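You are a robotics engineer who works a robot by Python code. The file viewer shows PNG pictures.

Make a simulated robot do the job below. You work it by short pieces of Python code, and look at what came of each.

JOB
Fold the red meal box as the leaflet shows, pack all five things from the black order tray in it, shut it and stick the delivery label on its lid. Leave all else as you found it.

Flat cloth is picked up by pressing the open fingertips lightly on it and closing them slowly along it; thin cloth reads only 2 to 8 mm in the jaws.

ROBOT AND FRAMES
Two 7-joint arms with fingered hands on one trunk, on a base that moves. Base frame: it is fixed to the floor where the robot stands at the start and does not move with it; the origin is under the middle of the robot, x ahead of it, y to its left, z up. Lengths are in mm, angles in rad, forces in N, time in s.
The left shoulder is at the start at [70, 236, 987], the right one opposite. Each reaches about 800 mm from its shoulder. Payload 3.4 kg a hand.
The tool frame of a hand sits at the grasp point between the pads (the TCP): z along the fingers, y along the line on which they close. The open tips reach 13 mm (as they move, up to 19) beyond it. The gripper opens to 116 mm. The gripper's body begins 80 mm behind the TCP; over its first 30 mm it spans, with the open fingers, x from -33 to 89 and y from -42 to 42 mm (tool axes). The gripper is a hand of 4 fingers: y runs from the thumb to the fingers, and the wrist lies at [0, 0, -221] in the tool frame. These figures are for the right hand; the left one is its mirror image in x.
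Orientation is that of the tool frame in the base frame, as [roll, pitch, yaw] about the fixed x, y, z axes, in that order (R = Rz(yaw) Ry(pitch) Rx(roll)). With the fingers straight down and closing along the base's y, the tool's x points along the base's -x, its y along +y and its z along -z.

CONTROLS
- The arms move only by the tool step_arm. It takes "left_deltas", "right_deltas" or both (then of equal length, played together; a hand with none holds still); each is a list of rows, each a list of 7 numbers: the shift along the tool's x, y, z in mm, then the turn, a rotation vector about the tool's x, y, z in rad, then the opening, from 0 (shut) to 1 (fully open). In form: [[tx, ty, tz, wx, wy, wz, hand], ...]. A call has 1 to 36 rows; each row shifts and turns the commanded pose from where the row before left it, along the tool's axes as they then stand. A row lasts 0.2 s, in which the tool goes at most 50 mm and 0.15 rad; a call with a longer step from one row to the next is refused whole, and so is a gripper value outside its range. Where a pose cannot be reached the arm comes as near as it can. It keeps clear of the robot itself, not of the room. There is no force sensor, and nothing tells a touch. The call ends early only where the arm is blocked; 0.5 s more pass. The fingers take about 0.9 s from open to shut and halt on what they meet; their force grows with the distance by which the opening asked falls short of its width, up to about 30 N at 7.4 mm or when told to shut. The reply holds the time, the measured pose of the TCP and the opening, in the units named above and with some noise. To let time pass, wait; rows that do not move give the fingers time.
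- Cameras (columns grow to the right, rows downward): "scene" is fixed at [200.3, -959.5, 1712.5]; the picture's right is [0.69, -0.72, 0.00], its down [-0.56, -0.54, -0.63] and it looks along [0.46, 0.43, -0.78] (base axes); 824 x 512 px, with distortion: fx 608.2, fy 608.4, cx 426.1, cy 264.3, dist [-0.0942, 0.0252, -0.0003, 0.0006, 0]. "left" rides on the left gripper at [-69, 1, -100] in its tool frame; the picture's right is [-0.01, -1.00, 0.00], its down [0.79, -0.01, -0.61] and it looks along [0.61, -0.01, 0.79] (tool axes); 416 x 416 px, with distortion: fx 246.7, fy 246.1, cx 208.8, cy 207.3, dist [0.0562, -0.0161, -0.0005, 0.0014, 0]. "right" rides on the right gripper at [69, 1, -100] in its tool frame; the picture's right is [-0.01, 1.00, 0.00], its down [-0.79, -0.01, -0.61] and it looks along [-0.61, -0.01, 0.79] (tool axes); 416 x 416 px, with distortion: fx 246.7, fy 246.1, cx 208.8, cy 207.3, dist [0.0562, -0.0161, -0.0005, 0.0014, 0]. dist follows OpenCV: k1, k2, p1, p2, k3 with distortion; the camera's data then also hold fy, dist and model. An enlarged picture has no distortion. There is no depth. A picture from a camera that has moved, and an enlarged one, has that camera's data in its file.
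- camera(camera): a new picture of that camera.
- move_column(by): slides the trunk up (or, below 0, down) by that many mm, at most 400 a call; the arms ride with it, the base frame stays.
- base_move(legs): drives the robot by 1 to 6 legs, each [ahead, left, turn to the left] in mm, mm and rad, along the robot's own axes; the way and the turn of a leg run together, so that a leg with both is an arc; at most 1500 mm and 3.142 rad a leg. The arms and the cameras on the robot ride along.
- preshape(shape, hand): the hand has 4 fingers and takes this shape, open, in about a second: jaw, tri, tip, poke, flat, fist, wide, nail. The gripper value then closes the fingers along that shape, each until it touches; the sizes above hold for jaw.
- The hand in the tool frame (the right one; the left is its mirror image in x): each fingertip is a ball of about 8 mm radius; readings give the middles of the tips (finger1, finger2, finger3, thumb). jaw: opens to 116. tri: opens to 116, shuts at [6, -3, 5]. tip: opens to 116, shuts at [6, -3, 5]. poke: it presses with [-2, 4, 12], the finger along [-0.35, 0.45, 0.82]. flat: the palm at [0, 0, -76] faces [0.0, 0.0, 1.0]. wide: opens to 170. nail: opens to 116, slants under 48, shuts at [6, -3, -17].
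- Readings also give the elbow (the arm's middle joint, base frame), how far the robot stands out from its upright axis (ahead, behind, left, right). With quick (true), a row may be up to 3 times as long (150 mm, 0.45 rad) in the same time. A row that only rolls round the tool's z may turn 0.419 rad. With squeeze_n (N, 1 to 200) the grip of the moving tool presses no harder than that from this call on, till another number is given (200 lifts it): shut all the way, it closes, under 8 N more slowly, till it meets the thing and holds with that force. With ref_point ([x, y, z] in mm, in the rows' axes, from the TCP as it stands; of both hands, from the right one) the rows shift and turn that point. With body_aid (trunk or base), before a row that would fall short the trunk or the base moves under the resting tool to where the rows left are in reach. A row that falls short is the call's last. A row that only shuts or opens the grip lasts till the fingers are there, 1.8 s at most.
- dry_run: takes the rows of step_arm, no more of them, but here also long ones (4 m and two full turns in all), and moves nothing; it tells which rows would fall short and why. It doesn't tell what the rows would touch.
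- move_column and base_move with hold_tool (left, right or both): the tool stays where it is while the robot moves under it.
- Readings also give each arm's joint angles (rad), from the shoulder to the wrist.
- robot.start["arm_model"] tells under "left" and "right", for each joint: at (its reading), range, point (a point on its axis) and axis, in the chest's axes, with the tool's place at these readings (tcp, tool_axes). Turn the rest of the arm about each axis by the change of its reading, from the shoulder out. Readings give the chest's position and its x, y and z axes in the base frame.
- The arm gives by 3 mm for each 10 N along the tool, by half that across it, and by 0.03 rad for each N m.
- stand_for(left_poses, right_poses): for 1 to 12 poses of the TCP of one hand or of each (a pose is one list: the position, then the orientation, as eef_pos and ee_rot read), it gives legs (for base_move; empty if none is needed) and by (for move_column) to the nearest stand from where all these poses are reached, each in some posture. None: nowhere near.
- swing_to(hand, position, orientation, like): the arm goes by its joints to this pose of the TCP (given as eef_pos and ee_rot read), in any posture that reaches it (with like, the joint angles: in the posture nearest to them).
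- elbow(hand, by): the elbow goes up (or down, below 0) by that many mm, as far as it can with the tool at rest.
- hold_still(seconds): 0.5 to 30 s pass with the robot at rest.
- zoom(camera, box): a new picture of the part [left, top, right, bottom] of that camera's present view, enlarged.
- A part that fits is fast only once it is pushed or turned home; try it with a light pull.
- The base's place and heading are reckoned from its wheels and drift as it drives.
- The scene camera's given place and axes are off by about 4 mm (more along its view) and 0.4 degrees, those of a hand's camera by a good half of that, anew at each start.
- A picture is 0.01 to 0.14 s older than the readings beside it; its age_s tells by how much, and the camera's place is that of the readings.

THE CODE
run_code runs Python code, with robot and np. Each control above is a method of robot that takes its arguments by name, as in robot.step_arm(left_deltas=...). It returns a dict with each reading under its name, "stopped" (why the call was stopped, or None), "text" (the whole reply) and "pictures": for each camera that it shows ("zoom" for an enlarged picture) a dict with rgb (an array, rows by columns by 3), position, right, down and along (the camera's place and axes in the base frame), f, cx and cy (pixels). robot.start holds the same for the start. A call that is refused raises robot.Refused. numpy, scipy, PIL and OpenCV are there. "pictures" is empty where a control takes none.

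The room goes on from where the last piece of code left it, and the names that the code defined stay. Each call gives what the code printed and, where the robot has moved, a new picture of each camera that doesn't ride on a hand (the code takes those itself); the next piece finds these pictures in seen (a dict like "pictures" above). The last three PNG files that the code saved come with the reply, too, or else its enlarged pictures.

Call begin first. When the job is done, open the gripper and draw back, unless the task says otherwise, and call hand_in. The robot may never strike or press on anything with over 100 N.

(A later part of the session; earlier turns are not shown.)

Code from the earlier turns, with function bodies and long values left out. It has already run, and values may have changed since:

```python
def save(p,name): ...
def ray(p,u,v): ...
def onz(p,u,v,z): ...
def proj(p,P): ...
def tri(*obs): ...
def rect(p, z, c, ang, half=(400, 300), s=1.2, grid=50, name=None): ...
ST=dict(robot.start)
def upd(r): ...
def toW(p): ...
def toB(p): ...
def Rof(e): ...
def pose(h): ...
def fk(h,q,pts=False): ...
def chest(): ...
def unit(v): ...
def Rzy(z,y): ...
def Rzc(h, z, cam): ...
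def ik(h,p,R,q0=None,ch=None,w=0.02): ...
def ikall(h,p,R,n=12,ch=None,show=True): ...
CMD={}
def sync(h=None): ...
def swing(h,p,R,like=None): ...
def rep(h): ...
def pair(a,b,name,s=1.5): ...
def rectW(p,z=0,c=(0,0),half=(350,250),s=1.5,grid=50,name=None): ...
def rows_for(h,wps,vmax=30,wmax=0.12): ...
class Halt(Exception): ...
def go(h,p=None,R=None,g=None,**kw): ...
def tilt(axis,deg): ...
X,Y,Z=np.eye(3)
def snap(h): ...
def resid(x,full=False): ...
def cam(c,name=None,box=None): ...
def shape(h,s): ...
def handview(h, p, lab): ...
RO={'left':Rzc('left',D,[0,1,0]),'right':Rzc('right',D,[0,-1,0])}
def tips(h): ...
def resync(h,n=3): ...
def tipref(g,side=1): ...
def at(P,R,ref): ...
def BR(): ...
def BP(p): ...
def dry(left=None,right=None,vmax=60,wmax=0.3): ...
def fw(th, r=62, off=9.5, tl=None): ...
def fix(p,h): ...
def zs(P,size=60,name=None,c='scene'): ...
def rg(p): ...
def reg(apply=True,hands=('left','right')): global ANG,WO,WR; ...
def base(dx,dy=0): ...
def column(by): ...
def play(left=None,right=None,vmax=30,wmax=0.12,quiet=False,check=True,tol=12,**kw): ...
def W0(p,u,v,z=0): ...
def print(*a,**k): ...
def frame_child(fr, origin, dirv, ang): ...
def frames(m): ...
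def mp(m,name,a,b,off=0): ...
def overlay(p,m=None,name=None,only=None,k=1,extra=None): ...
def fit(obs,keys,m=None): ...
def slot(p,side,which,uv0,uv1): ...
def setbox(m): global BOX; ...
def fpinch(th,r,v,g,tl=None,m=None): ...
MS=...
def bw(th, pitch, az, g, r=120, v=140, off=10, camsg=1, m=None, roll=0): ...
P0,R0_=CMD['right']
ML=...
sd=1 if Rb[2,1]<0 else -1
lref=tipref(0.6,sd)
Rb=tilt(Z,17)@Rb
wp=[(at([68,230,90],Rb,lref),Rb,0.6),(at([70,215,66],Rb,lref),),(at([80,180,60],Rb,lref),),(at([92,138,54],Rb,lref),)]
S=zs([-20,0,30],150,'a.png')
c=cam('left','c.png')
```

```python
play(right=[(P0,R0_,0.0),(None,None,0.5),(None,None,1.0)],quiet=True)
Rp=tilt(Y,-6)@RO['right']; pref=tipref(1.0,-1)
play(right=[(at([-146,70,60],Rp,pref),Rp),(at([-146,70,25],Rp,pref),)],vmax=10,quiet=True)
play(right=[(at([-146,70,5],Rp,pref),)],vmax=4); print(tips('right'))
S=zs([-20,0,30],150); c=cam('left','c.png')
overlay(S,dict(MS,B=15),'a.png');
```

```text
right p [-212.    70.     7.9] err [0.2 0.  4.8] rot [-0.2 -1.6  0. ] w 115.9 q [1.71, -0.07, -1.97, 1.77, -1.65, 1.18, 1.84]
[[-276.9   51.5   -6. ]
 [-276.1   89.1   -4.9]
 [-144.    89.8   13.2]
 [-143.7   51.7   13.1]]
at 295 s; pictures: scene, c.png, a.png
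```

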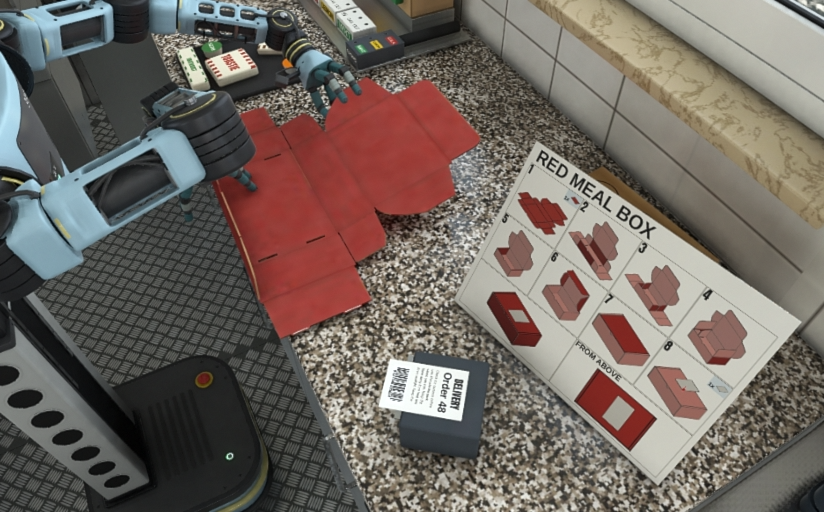

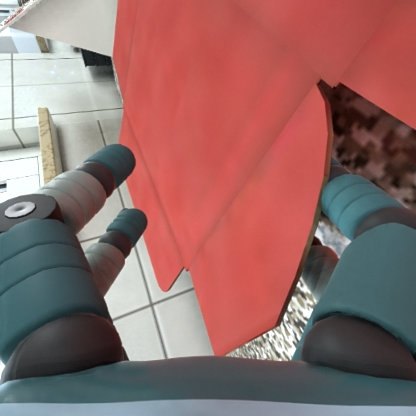

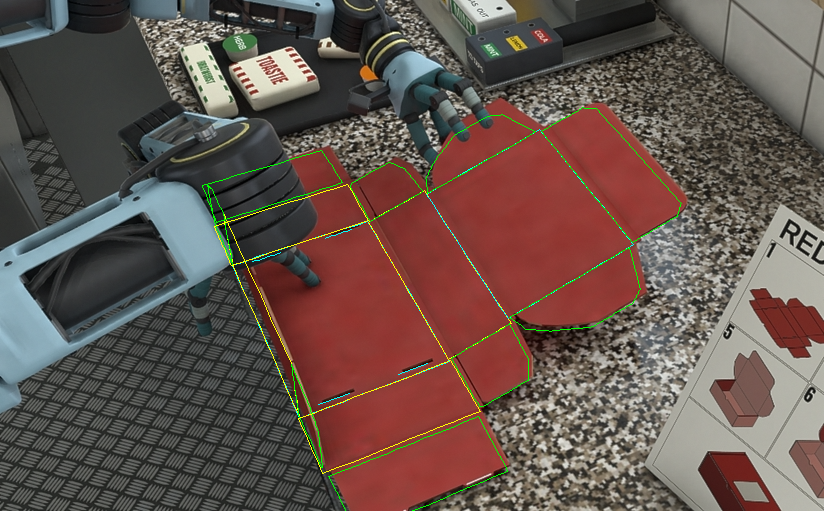

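```python
MS=fit(slot(S,'R','F',(321,402),(353,390))+slot(S,'R','B',(401,372),(431,360))+[(S,(362,226),'base',63.5,127.6,1.2),(S,(506,469),'IR',80,81.5)],['x','y','yaw'])
seq=[bw(24,21,14,.6,r=128,v=138,camsg=-1),bw(35,15,8,.55,r=122,v=134,camsg=-1),bw(50,15,0,.5,r=120,v=132,camsg=-1),bw(70,16,-3,.4,r=120,v=132,camsg=-1),bw(90,18,0,.3,r=120,v=132,camsg=-1)]
dry(left=seq)
play(left=seq[:3],vmax=8,wmax=0.07)
c=cam('left','b.png')
play(left=seq[3:],vmax=8,wmax=0.07); rep('right')
S=zs([-60,0,80],170); overlay(S,dict(MS,B=85),'a.png'); c=cam('left'); overlay(c,dict(MS,B=85),'c.png',k=1.5);
```

```text
{'x': -123.9, 'y': 2.4, 'yaw': -2.1} res [ 0.4 -2.1 -0.7 -0.9  0.5 -0.2  0.1  1.5 -1.2 -0.2  0.8  1.6]
left 8 every row is in reach
left fingertips at the last pose, as now bent (base frame): [[658.0, -50.0, 981.0], [654.0, -61.0, 1017.0], [735.0, -90.0, 1017.0], [740.0, -79.0, 982.0]]
left p [ 24.1 129.4 109.5] err [-0.7  1.8 -2. ] rot [-0.   0.1 -0. ] w 27.4 q [1.19, 0.72, -1.39, 0.93, -0.41, 1.34, 0.53]
left p [-48.3 138.  122.9] err [-1.1  1.6  0.1] rot [ 0.  -0.3  0.2] w 19.5 q [1.1, 1.04, -1.32, 1.46, -0.48, 1.15, -0.07]
right p [-210.6   71.     6.7] err [1.5 1.  3.6] rot [ 0.1 -1.4  0. ] w 115.8 q [1.71, -0.06, -1.96, 1.77, -1.64, 1.18, 1.84]
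at 302 s; pictures: scene, b.png, a.png, c.png
```

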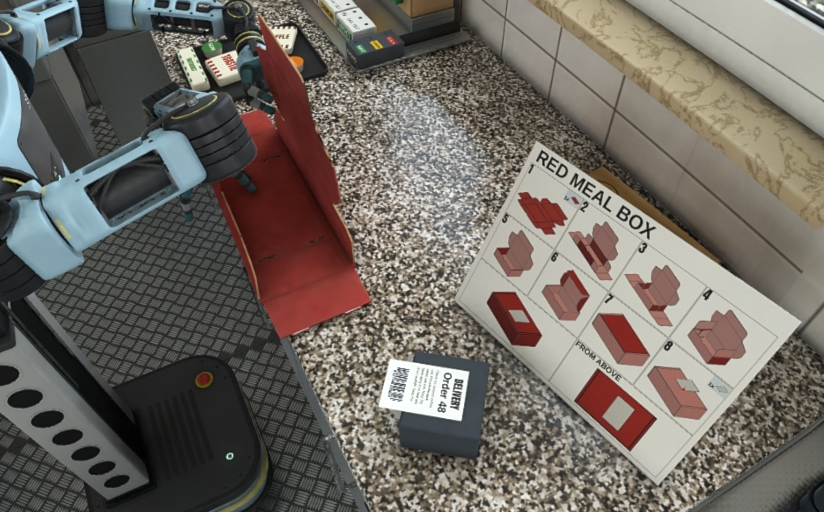

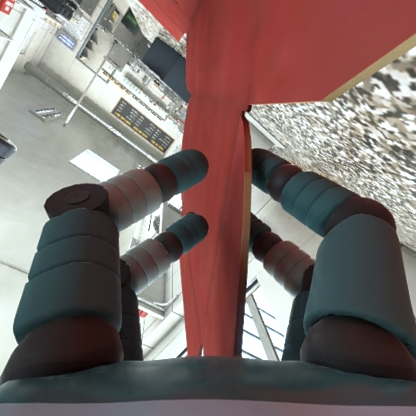

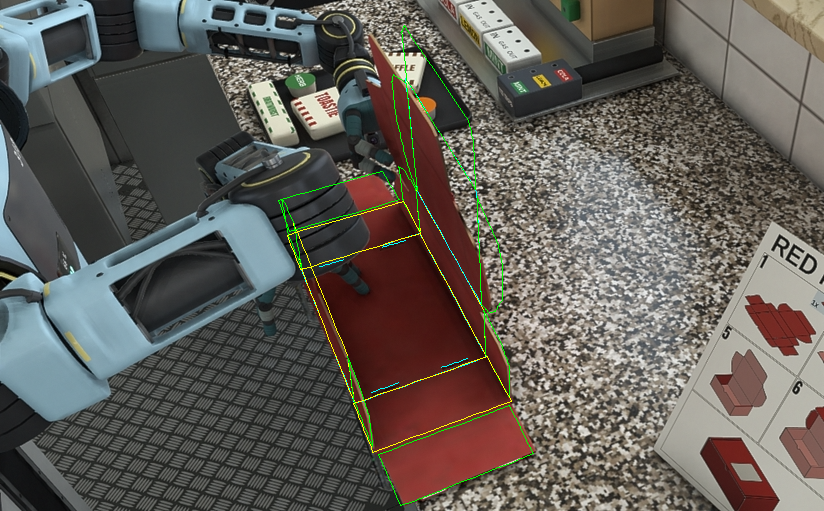

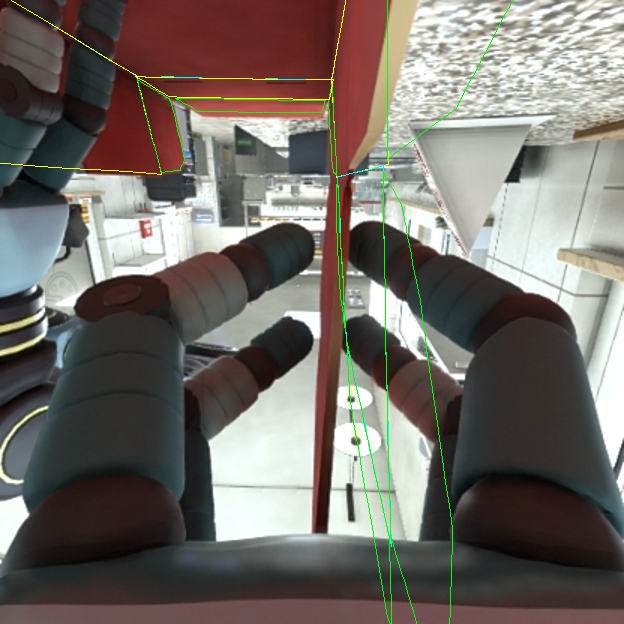

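```python
MS=fit([(S,(401,506),'IR',80,-81.5),(S,(535,454),'IR',80,81.5),(S,(487,313),'B',81.7,-132),(c,(351/1.5,173/1.5),'B',81.7,130),(S,(386,178),'IL',80,81.5)],['x','y','yaw','B'],dict(MS,B=86))
MS['Lid']=5
seq2=[bw(105,18,3,.25,r=120,v=132,camsg=-1),bw(120,18,6,.2,r=120,v=132,camsg=-1)]
dry(left=seq2+[bw(138,20,10,.2,r=120,v=132,camsg=-1)])
play(left=seq2,vmax=8,wmax=0.07); rep('right')
S=zs([-60,0,80],170); overlay(S,dict(MS,B=117),'a.png'); c=cam('left'); overlay(c,dict(MS,B=117),'c.png',k=1.5);
```

```text
{'x': -124.4, 'y': -3.0, 'yaw': -1.7, 'B': 90.6} res [ 3.   3.4  1.3  2.4 -7.4  1.   3.  -4.5 -4.2 -4.7]
left 4 every row is in reach
left fingertips at the last pose, as now bent (base frame): [[630.0, -37.0, 936.0], [599.0, -41.0, 958.0], [614.0, -52.0, 976.0], [644.0, -49.0, 954.0]]
left p [-102.5  137.3  103.3] err [-0.6  2.7  1.3] rot [-0.1 -0.1  0.4] w 17.5 q [0.88, 1.26, -1.22, 1.8, -0.47, 0.9, -0.65]
right p [-210.5   71.3    6.7] err [1.7 1.3 3.6] rot [ 0.1 -1.4  0.1] w 115.4 q [1.71, -0.06, -1.96, 1.77, -1.65, 1.18, 1.83]
at 305 s; pictures: scene, a.png, c.png
```

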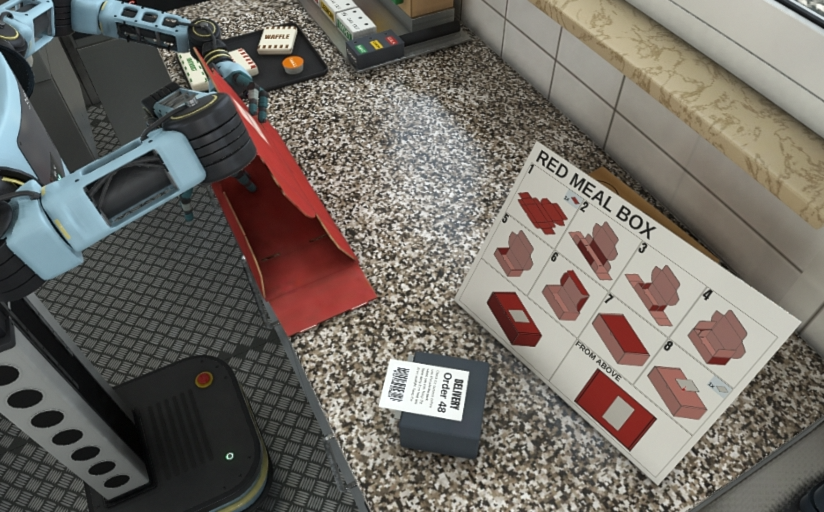

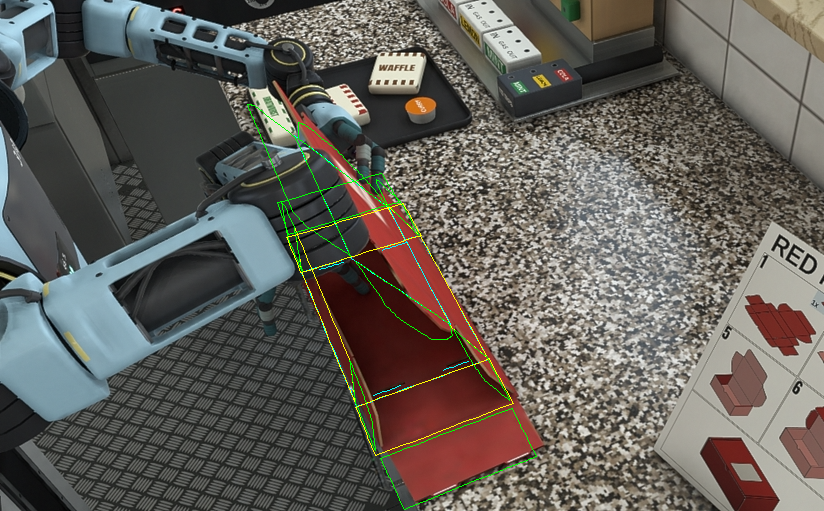

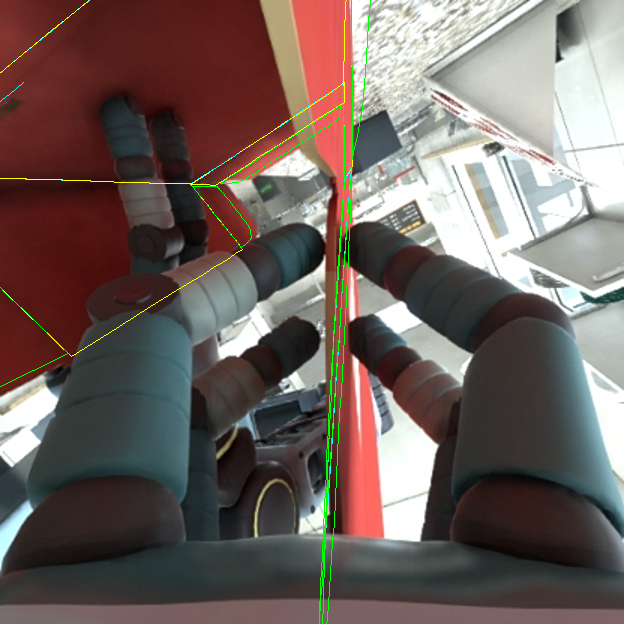

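```python
MS=fit([(S,(414,502),'IR',80,-81.5),(S,(544,445),'IR',80,81.5),(c,(333/1.5,178/1.5),'B',81.7,130),(S,(381,449),'EFR',82,5)],['x','y','yaw','B'],dict(MS,B=117))
play(left=[bw(125,19,8,.2,r=120,v=132,camsg=-1),bw(135,20,10,.2,r=120,v=132,camsg=-1)],vmax=6,wmax=0.07); rep('right')
S=zs([-100,-100,40],110); overlay(S,dict(MS,B=133,Lid=-15),'a.png'); c=cam('left'); overlay(c,dict(MS,B=133,Lid=-15),'c.png',k=1.5);
```

```text
{'x': -125.8, 'y': 3.4, 'yaw': 1.1, 'B': 116.1} res [ 0.5  1.1 -1.3  0.8  0.   0.3  1.1 -2. ]
left p [-131.9  143.7   83.4] err [1.7 1.1 2.2] rot [-0.5  0.   0. ] w 23.7 q [0.73, 1.41, -1.2, 1.98, -0.42, 0.71, -1.01]
right p [-211.2   71.1    6.8] err [1.  1.1 3.7] rot [ 0.3 -1.3  0.3] w 115.3 q [1.71, -0.06, -1.96, 1.77, -1.65, 1.18, 1.83]
at 307 s; pictures: scene, a.png, c.png
```

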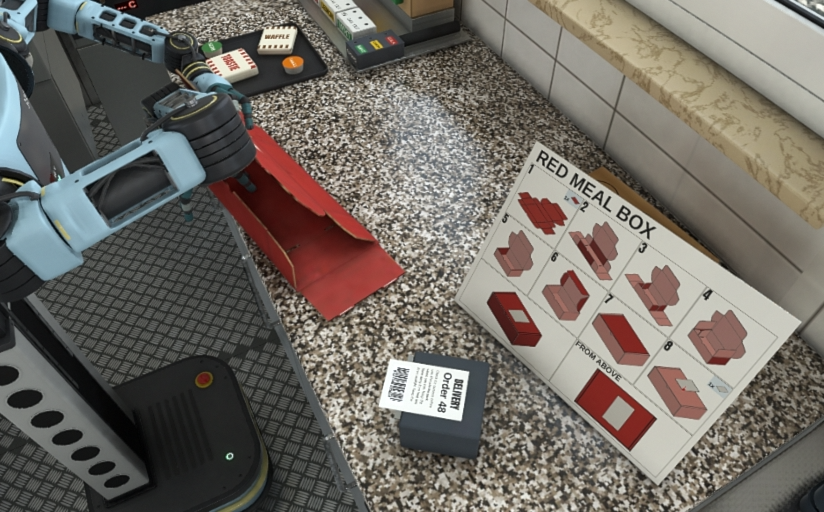

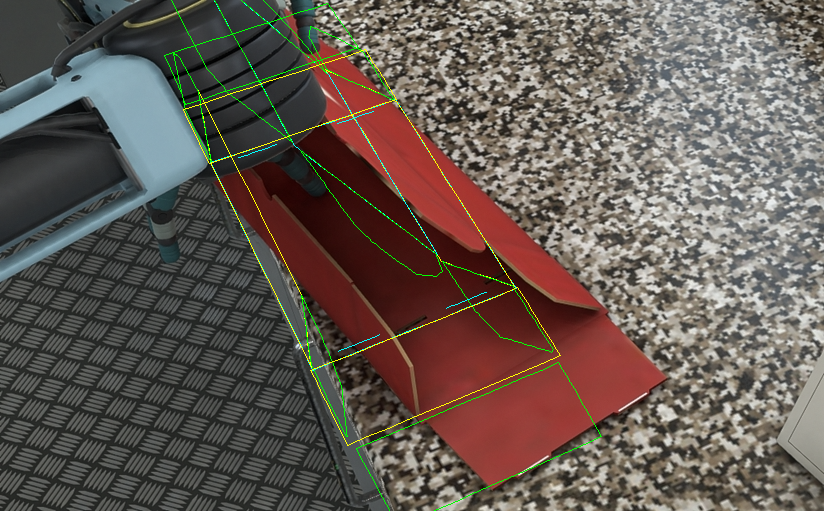

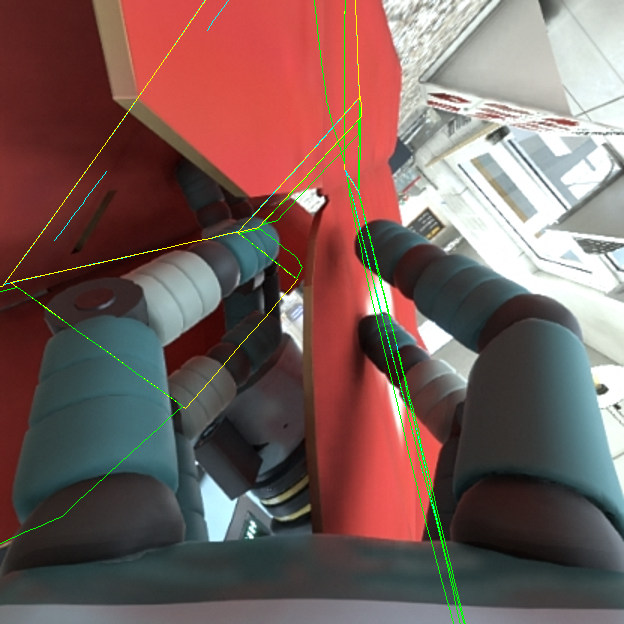

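```python
MS=fit([(S,(491,489),'IR',80,-81.5),(S,(666,379),'IR',80,81.5),(S,(487,243),'B',81.7,-130),(S,(353,287),'F',81.5,-132)],['x','y','yaw','B','F'],dict(MS,B=120,yaw=12))
play(left=[bw(118,19,0,.25,r=120,v=135,camsg=-1),bw(100,18,-3,.35,r=120,v=135,camsg=-1),bw(80,18,-5,.5,r=122,v=138,camsg=-1),bw(62,18,-5,.6,r=122,v=138,camsg=-1)],vmax=10,wmax=0.08); rep('right')
S=zs([-60,0,80],170); overlay(S,dict(MS,B=75,Lid=0),'a.png'); c=cam('left'); overlay(c,dict(MS,B=75,Lid=0),'c.png',k=1.5);
```

```text
{'x': -99.9, 'y': 7.8, 'yaw': 9.6, 'B': 139.2, 'F': 90.3} res [ 2.   1.8  4.8  4.  -4.7 -2.7 -2.3 -4.4]
left p [ -8.3 165.6 124. ] err [ 0.4  0.9 -1.9] rot [ 0.1  0.1 -0.3] w 69.7 q [1.16, 1.02, -1.37, 1.32, -0.43, 1.14, 0.44]
right p [-210.7   71.3    6.6] err [1.4 1.3 3.5] rot [ 0.1 -1.3  0.3] w 115.0 q [1.71, -0.06, -1.96, 1.77, -1.64, 1.18, 1.83]
at 312 s; pictures: scene, a.png, c.png
```

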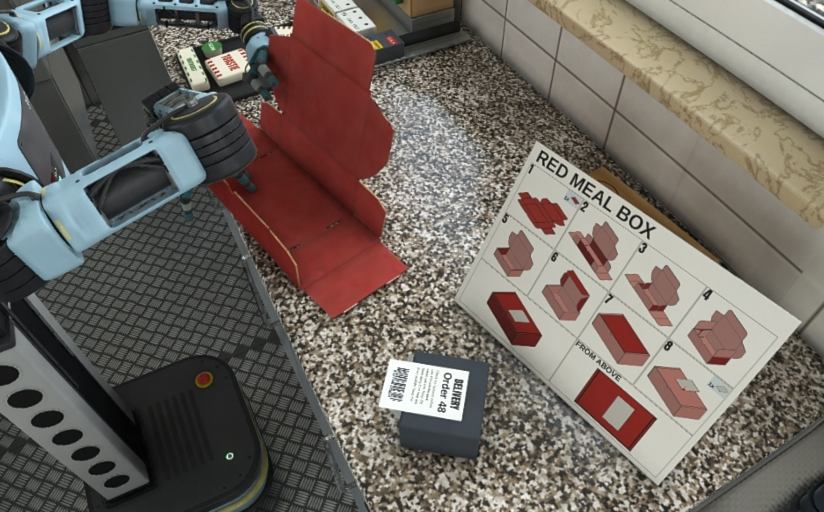

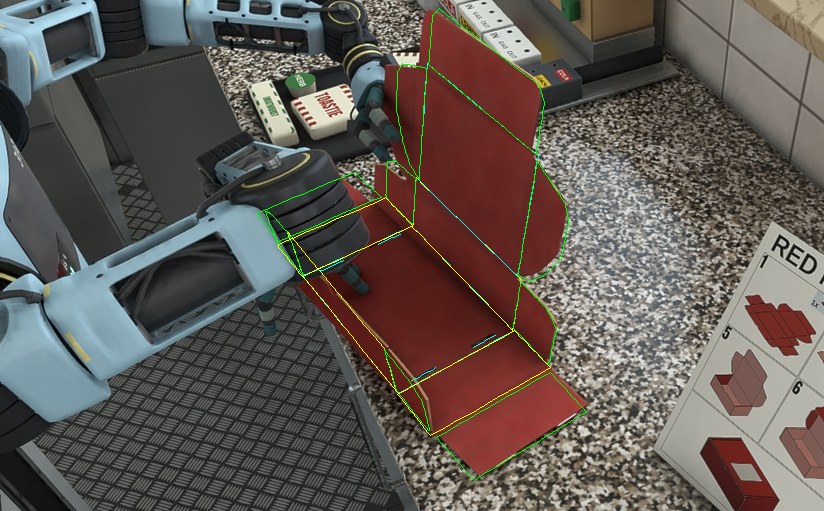

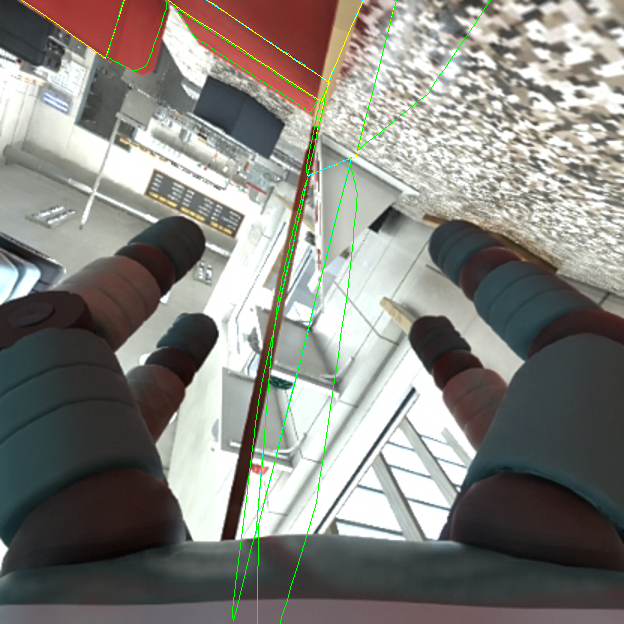

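```python
play(left=[(CMD['left'][0]+[-30,90,30],),([-120,300,150],tilt(X,-40)@RO['left'],0.5)],right=[(CMD['right'][0]+[0,0,20],),(CMD['right'][0]+[-10,0,120],)],quiet=True)
play(right=[([-260,30,150],RO['right'],0.5)],quiet=True)
S=zs([-60,0,100],170,'a.png'); c=cam('left','b.png')
```

```text
at 316 s; pictures: scene, a.png, b.png
```

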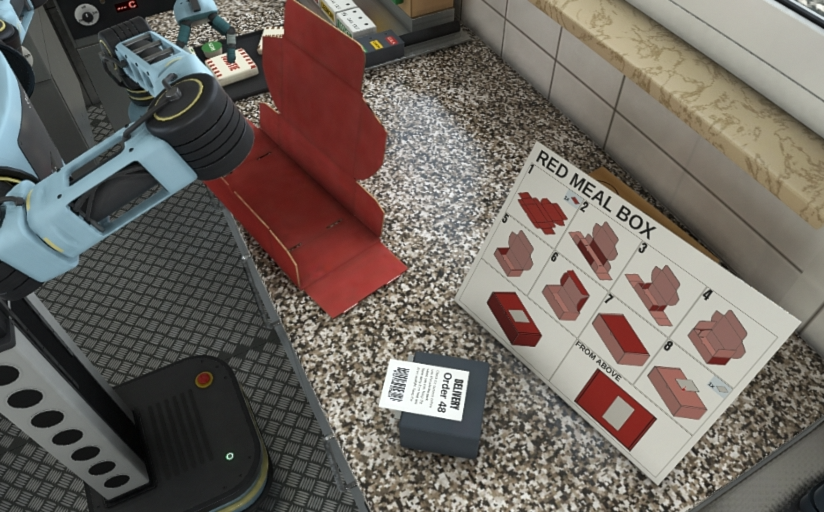

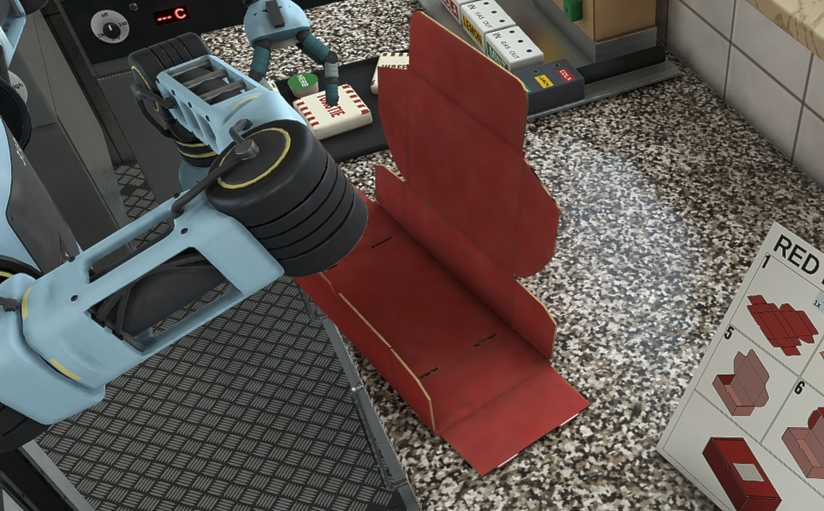

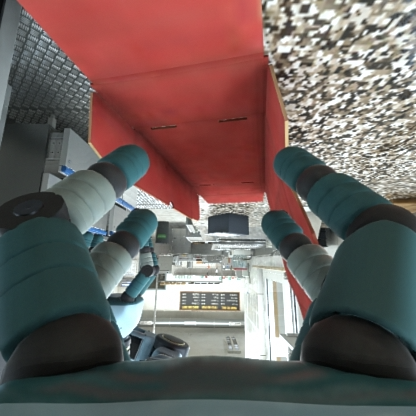

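```python
MS=fit([(S,(482,475),'IR',80,-81.5),(S,(589,403),'IR',80,81.5),(S,(517,277),'B',81.7,-130),(S,(404,182),'B',81.7,128),(S,(525,161),'Lid',169,-122),(S,(409,66),'Lid',169,122),
  (S,(434,428),'EFR',82,5),(S,(431,401),'EFR',82,63.5),(S,(555,326),'EBR',82,63.5),(S,(388,352),'F',81.5,-132)]+slot(S,'R','B',(473,346),(496,333))+slot(S,'L','B',(372,247),(391,238))
  +slot(c,'L','F',(151,128),(176,126))+slot(c,'L','B',(220,121),(246,118)),['x','y','yaw','B','F','Lid','EFR','EBR'],dict(MS,B=80,Lid=0,F=95))
overlay(S,name='a.png');overlay(c,name='b.png',k=1.5);
```

```text
{'x': -107.8, 'y': 7.5, 'yaw': 12.4, 'B': 78.6, 'F': 91.0, 'Lid': -0.7, 'EFR': 1.2, 'EBR': 0.4} res [ 1.   3.5  1.6  3.6 -1.4  0.9  1.6 -0.4 -0.9 -6.7 -0.8  0.4  3.   3.2 -1.2 -0.5 -0.2 -0.4 -0.3 -1.6  0.6  1.  -0.7  1.2 -0.5  0.5  1.3 -1.   0.2 -1.4 -0.1
 -2.2 -1.4 -2.2  0.6 -2.6]
at 316 s; pictures: a.png, b.png
```

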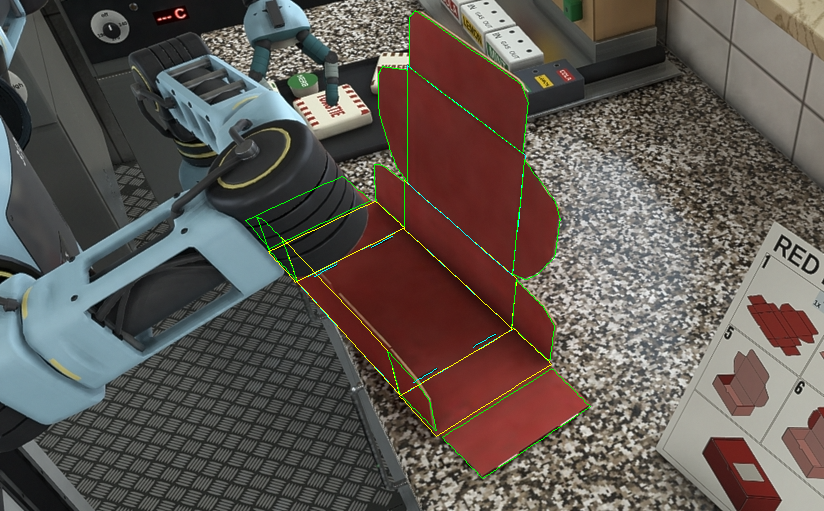

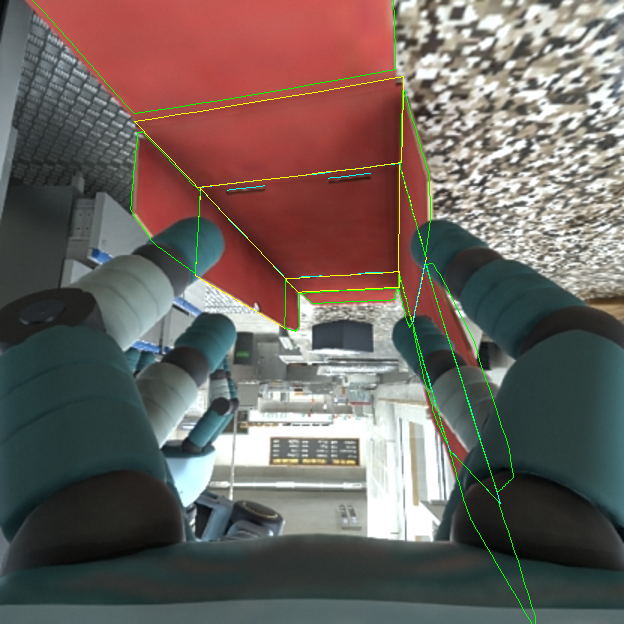

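```python
w=fpinch(91,66,60,0.35,28)
dry(right=[(w[0]+[-20,0,50],w[1],0.35),w,fpinch(91,66,60,0,28,m=dict(MS,x=-100,y=0,yaw=0))])
play(right=[(w[0]+[-20,0,50],w[1],0.35)],quiet=True); resync('right',2)
play(right=[(w[0]+[-20,0,50],w[1],0.35),w],vmax=12,quiet=True)
c=cam('right'); overlay(c,name='b.png',k=1.5)
play(right=[(None,None,0.0)],quiet=True)
M2=dict(MS,x=-100,y=0,yaw=0)
play(right=[fpinch(91,67,60,0,28,m=M2)],vmax=5,wmax=0.025); MS=M2
S=zs([-60,0,100],170); overlay(S,name='a.png'); c=cam('left'); overlay(c,name='c.png',k=1.5);
```

```text
right 4 every row is in reach
right fingertips at the last pose, as now bent (base frame): [[504.0, -106.0, 926.0], [515.0, -70.0, 926.0], [583.0, -91.0, 964.0], [570.0, -126.0, 963.0]]
right p [-189.5   57.8   71.2] err [-1.1 -2.2 -1.5] rot [-0.1  0.1  0.4] w 2.1 q [1.91, -0.07, -1.94, 2.0, -1.87, 1.31, 2.12]
at 325 s; pictures: scene, b.png, a.png, c.png
```

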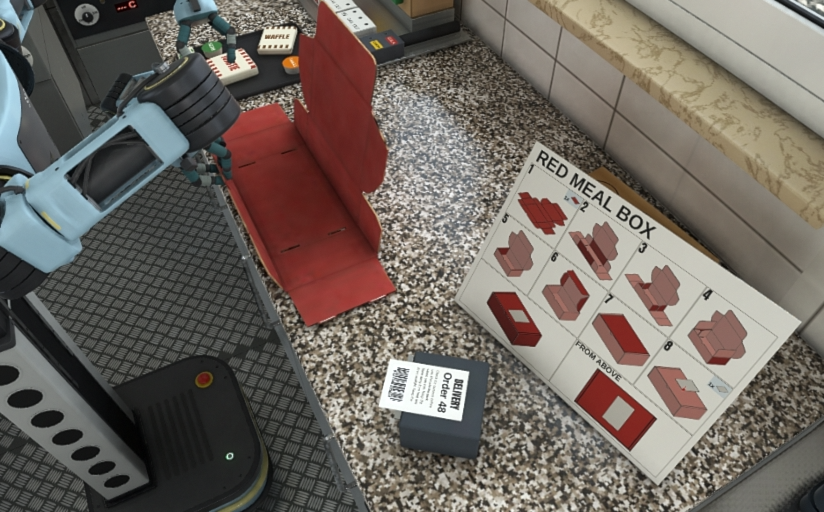

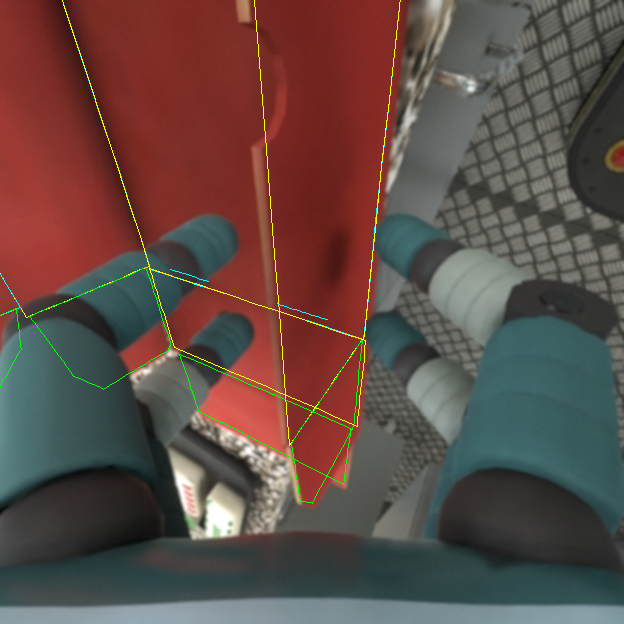

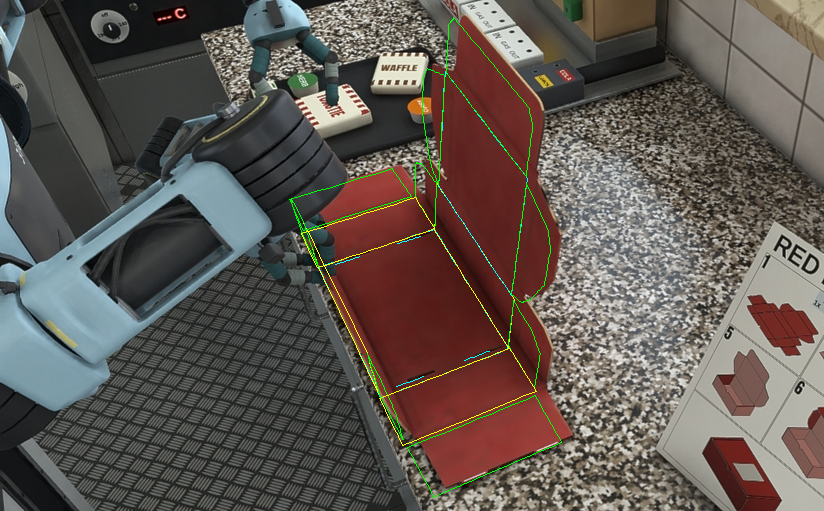

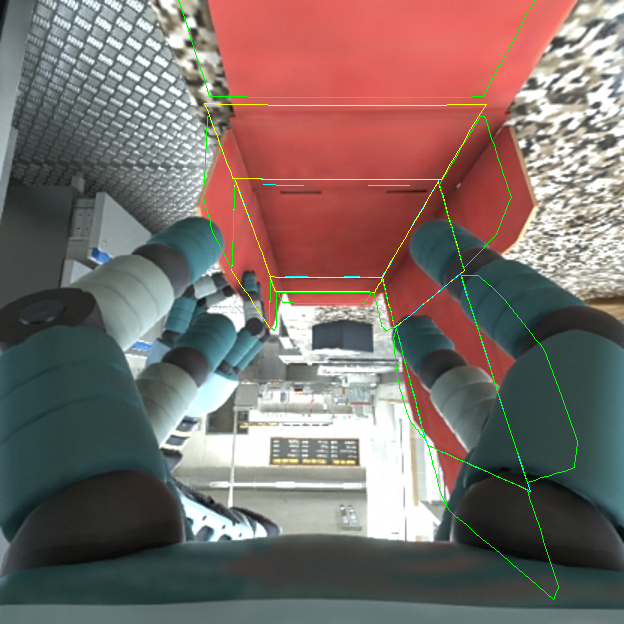

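```python
def c15(u,v): return ((u+.5)/1.5-.5,(v+.5)/1.5-.5)
M3=fit([(S,(448,489),'IR',80,-81.5),(S,(573,436),'IR',80,81.5),(S,(528,297),'B',81.7,-130),(S,(443,174),'B',81.7,128),(S,(540,172),'Lid',169,-122),(S,(403,165),'IL',80,81.5),(c,c15(203,198),'EFL',82,63.5),(c,c15(535,205),'EBL',82,63.5)]+slot(S,'R','F',(408,381),(434,372))+slot(S,'R','B',(479,354),(503,345))
  +slot(c,'L','F',c15(281,192),c15(321,192))+slot(c,'L','B',c15(386,191),c15(426,191)),['x','y','z','pitch','roll','yaw','B','F','Lid'],dict(MS,x=-85))
```

```text
{'x': -83.9, 'y': -1.5, 'z': 5.0, 'pitch': -0.3, 'roll': 0.1, 'yaw': 0.1, 'B': 79.7, 'F': 75.8, 'Lid': -2.5} res [-0.2  2.   1.7 -0.  -3.8 -3.9  3.9  5.1 -0.1 -0.9 -1.6 -1.1 -0.6  2.4  0.1  0.3  1.2  0.2  1.3 -1.  -2.3  1.  -1.4  0.4  0.4 -1.5  0.4 -1.2  0.7 -0.2  1.1
 -0.1]
at 325 s; pictures: none, as the robot has not moved
```

```python
play(right=[(CMD['right'][0]+[0,0,-7],)],vmax=3)
MS=dict(M3,z=1.3,pitch=0,roll=0,Lid=0)
def bp(th,g,r=120,v=130,pitch=0,lead=0,dr=0,m=None):
    m=dict(m or MS,B=th,Lid=lead); f=frames(m); o,e1,e2,n=f['Lid']
    z=unit(-e2*np.cos(np.radians(pitch))-e1*np.sin(np.radians(pitch))); R=Rzc('left',z,-e1)
    return (at(o+(r-81.7)*e1+v*e2-dr*f['B'][1],R,np.array([0,0,5.])),R,g)
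wp=[bp(79,.4,r=135,v=250,pitch=15),bp(79,.4,r=122,v=170,pitch=15),bp(79,.3,pitch=15)]
dry(left=wp+[bp(t,0,pitch=15) for t in (100,115,133)])
play(left=wp[:1],quiet=True); resync('left',2); play(left=wp,vmax=15)
c=cam('left'); overlay(c,name='b.png',k=1.5); S=zs([-60,0,100],170); overlay(S,name='a.png');
```

```text
right p [-188.    58.1   65.5] err [ 0.4 -1.9 -0.2] rot [-0.2 -0.1  0.2] w 2.1 q [1.9, -0.08, -1.95, 1.99, -1.88, 1.31, 2.12]
left 11 left hand would fall short: row 3 (row 3: the arm is stretched; short by 5.0 mm and 0.017 rad; another posture of the arm reaches the last pose; with body_aid the robot looks for a place from which the rows are in reach)
left fingertips at the last pose, as now bent (base frame): [[653.0, -54.0, 928.0], [626.0, -56.0, 955.0], [678.0, -73.0, 1005.0], [705.0, -70.0, 978.0]]
Traceback (most recent call last):
  File "code68", line 10, in <module>
    play(left=wp[:1],quiet=True); resync('left',2); play(left=wp,vmax=15)
    ~~~~^^^^^^^^^^^^^^^^^^^^^^^^
  File "code37", line 13, in play
    if 'short' in t: raise Halt('dry (chunk %d): '%i+t[:600])
                     ^^^^^^^^^^^^^^^^^^^^^^^^^^^^^^^^^^^^^^^^
Halt: dry (chunk 0): left hand would fall short: row 6 (row 6: the arm is stretched; short by 5.0 mm and 0.017 rad; the last pose is in reach with the trunk moved by -50.0 mm; with body_aid the robot looks for a place from which the rows are in reach)
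left fingertips at the last pose, as now bent (base frame): [[767.0, 36.0, 1001.0], [771.0, 24.0, 1037.0], [840.0, 3.0, 1023.0], [837.0, 14.0, 987.0]]
at 326 s; pictures: scene
```

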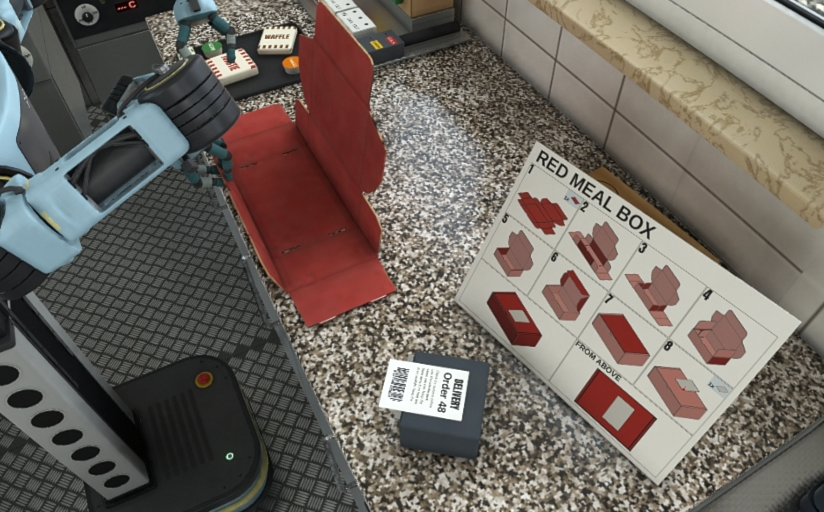

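```python
P=CMD['right'][0].copy()
play(right=[(P+[0,0,3],),(P+[-18,0,3],),(P+[-18,0,-2],)],vmax=4)
MS['x']-=18
wp=[bp(80,.4,r=135,v=235,pitch=20),bp(79,.4,r=122,v=170,pitch=15),bp(79,.3,pitch=15)]
play(left=wp[:1],quiet=True); resync('left',2); play(left=wp,vmax=15)
c=cam('left'); overlay(c,name='b.png',k=1.5); S=zs([-60,0,100],170); overlay(S,name='a.png');
```

```text
right p [-207.7   58.    66.2] err [-1.3 -2.   2.5] rot [-0.1 -0.2  0.3] w 2.1 q [1.9, -0.1, -1.93, 2.03, -1.88, 1.33, 2.18]
left p [  9.  132.9 124.1] err [ 0.8 -0.6  3.7] rot [ 0.3 -0.2 -0.1] w 34.8 q [1.13, 0.78, -1.28, 1.06, -0.49, 1.33, 0.08]
at 333 s; pictures: scene, b.png, a.png
```

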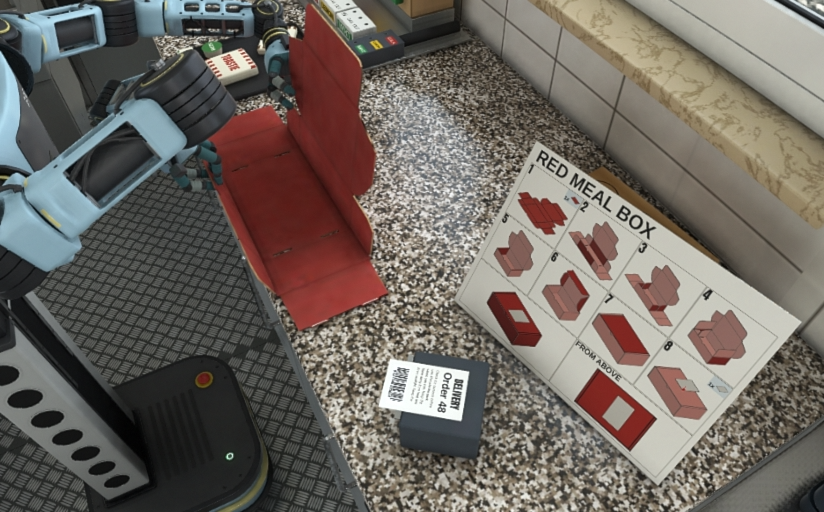

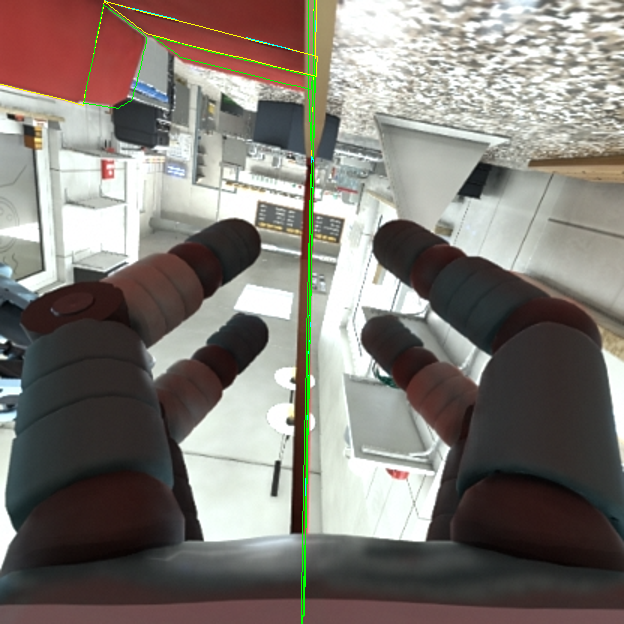

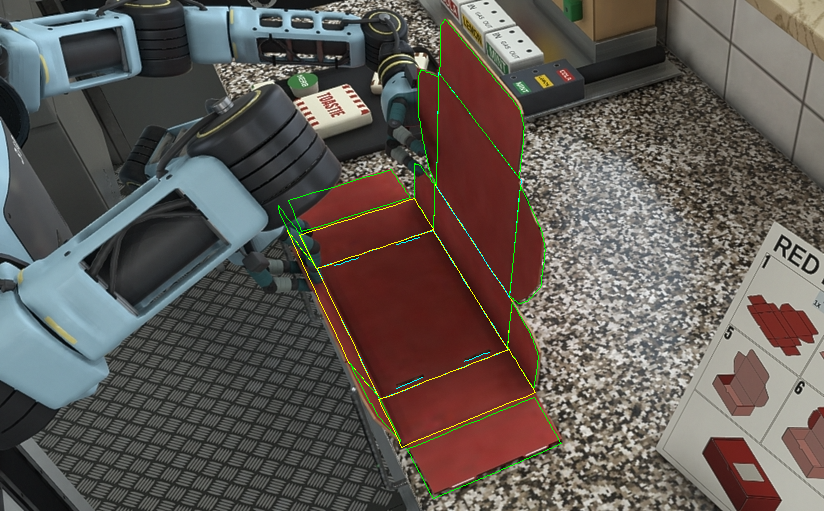

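```python
play(left=[(None,None,0.0)],quiet=True)
play(left=[bp(80,0,pitch=15,dr=2),bp(95,0,pitch=15,dr=3),bp(105,0,pitch=15,dr=3),bp(115,0,pitch=15,dr=3)],vmax=7,wmax=0.06); rep('right')
c=cam('left'); overlay(c,dict(MS,B=115),name='b.png',k=1.5); S=zs([-90,0,100],150); overlay(S,dict(MS,B=115),name='a.png');
```

```text
left p [-65.2 131.5 113.9] err [-0.3 -1.9  5.4] rot [ 0.1 -0.2  0.2] w 0.0 q [0.81, 1.14, -1.11, 1.66, -0.46, 0.94, -0.54]
right p [-208.2   58.    66. ] err [-1.8 -2.   2.3] rot [-0.2 -0.2  0.3] w 1.8 q [1.91, -0.11, -1.94, 2.02, -1.88, 1.32, 2.18]
at 338 s; pictures: scene, b.png, a.png
```

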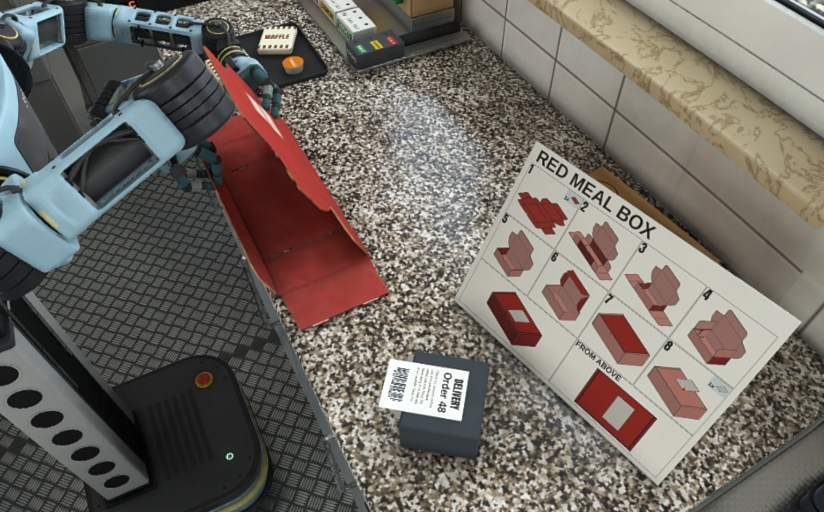

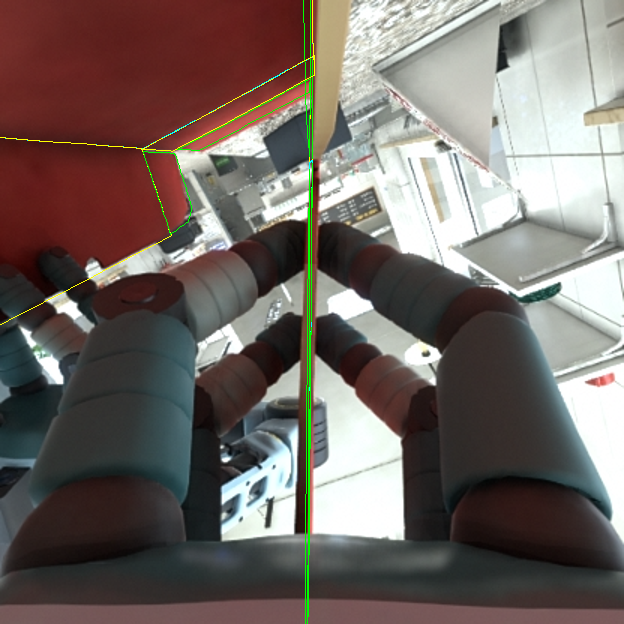

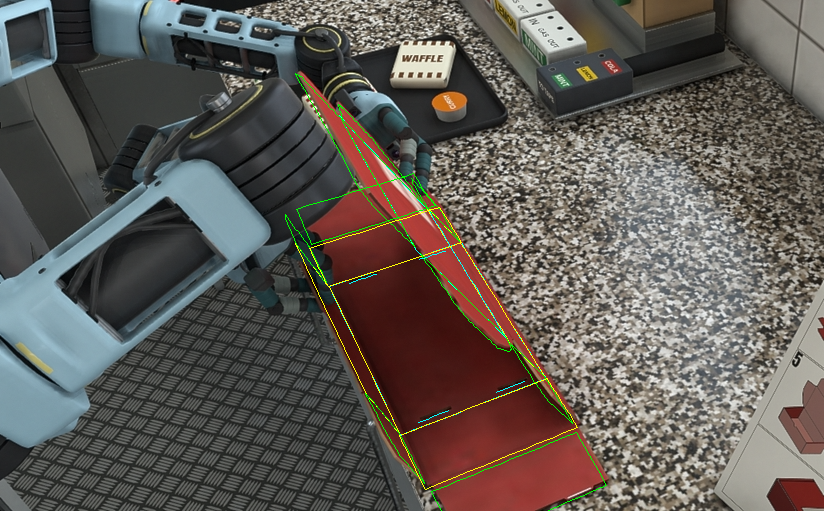

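```python
print(toW(ST['right_elbow']))
play(left=[bp(124,0,pitch=15,dr=3,lead=-2),bp(133,0,pitch=15,dr=3,lead=-4)],vmax=6,wmax=0.06); rep('right')
S=zs([-90,0,100],150); overlay(S,dict(MS,B=133,Lid=-4),name='a.png'); c=cam('left'); overlay(c,dict(MS,B=133,Lid=-4),name='b.png',k=1.5)
play(left=[bp(120,0,pitch=15,dr=2),bp(105,0,pitch=15,dr=1),bp(91,0,pitch=15,dr=0)],vmax=9,wmax=0.08,quiet=True)
play(left=[(None,None,0.5)],right=[(CMD['right'][0]+[0,0,2],None,0.0),(None,None,0.6)],quiet=True)
S=zs([-60,0,100],170); overlay(S,dict(MS,B=90,F=90),name='c.png');
```

```text
[-225.  -196.7  405.2]
left p [-94.8 130.6  94.3] err [-1.2 -2.7  4.7] rot [ 0.1 -0.5  0.2] w 0.0 q [0.62, 1.22, -1.03, 1.78, -0.38, 0.83, -0.92]
right p [-208.    59.3   65.4] err [-1.7 -0.7  1.7] rot [-0.2 -0.2  0.2] w 1.9 q [1.9, -0.11, -1.94, 2.02, -1.88, 1.32, 2.18]
at 344 s; pictures: scene, a.png, b.png, c.png
```

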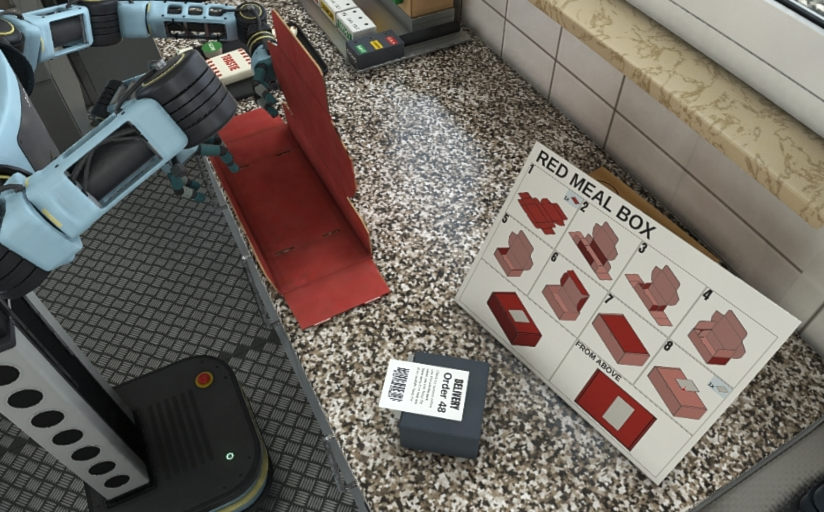

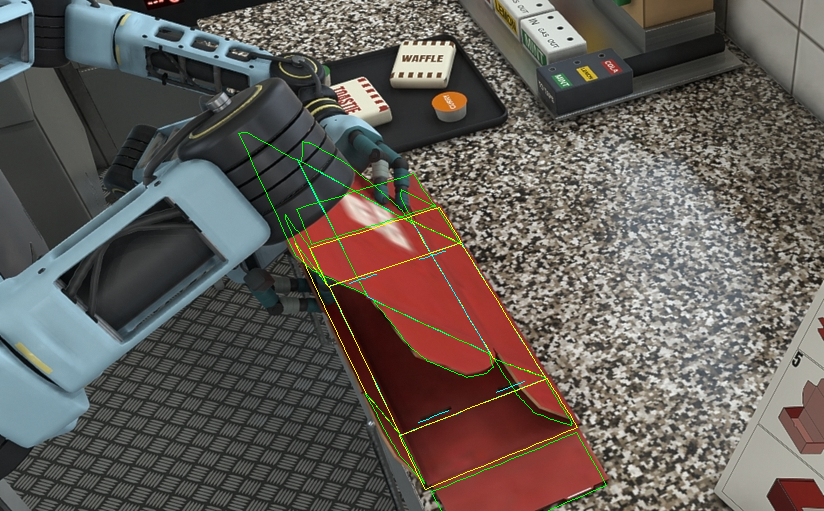

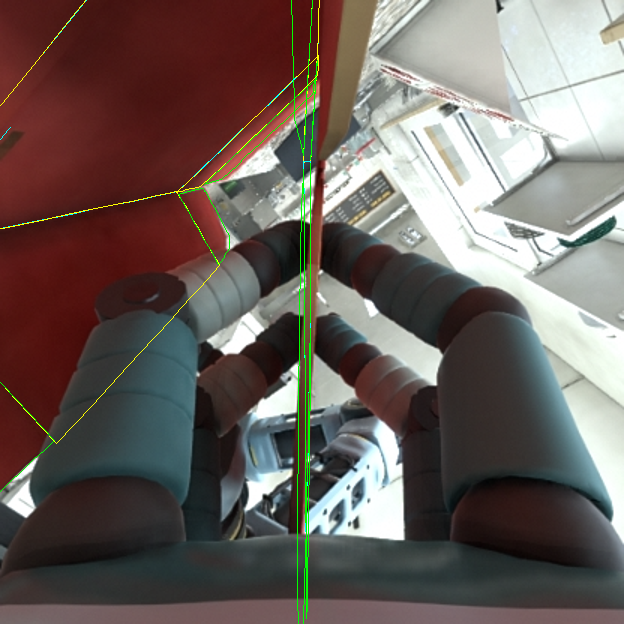

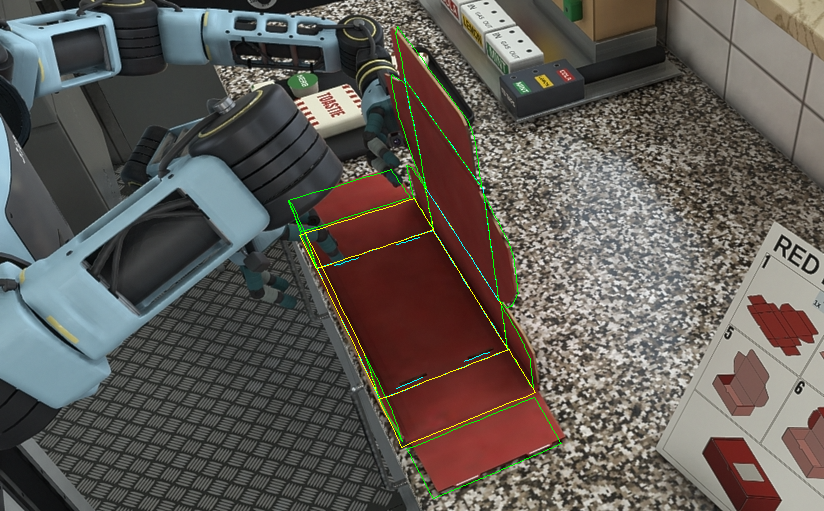

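```python
play(left=[bp(90,.5,r=135,v=240,pitch=20),([-110,290,150],tilt(X,-35)@RO['left'],0.5)],right=[(CMD['right'][0]+[-25,0,55],None,0.5),([-250,30,150],RO['right'])],quiet=True)
S=zs([-60,0,100],170); c=cam('left'); overlay(S,dict(MS,B=90,F=90),name='a.png'); overlay(c,dict(MS,B=90,F=90),name='b.png',k=1.5);
```

```text
at 347 s; pictures: scene, a.png, b.png
```

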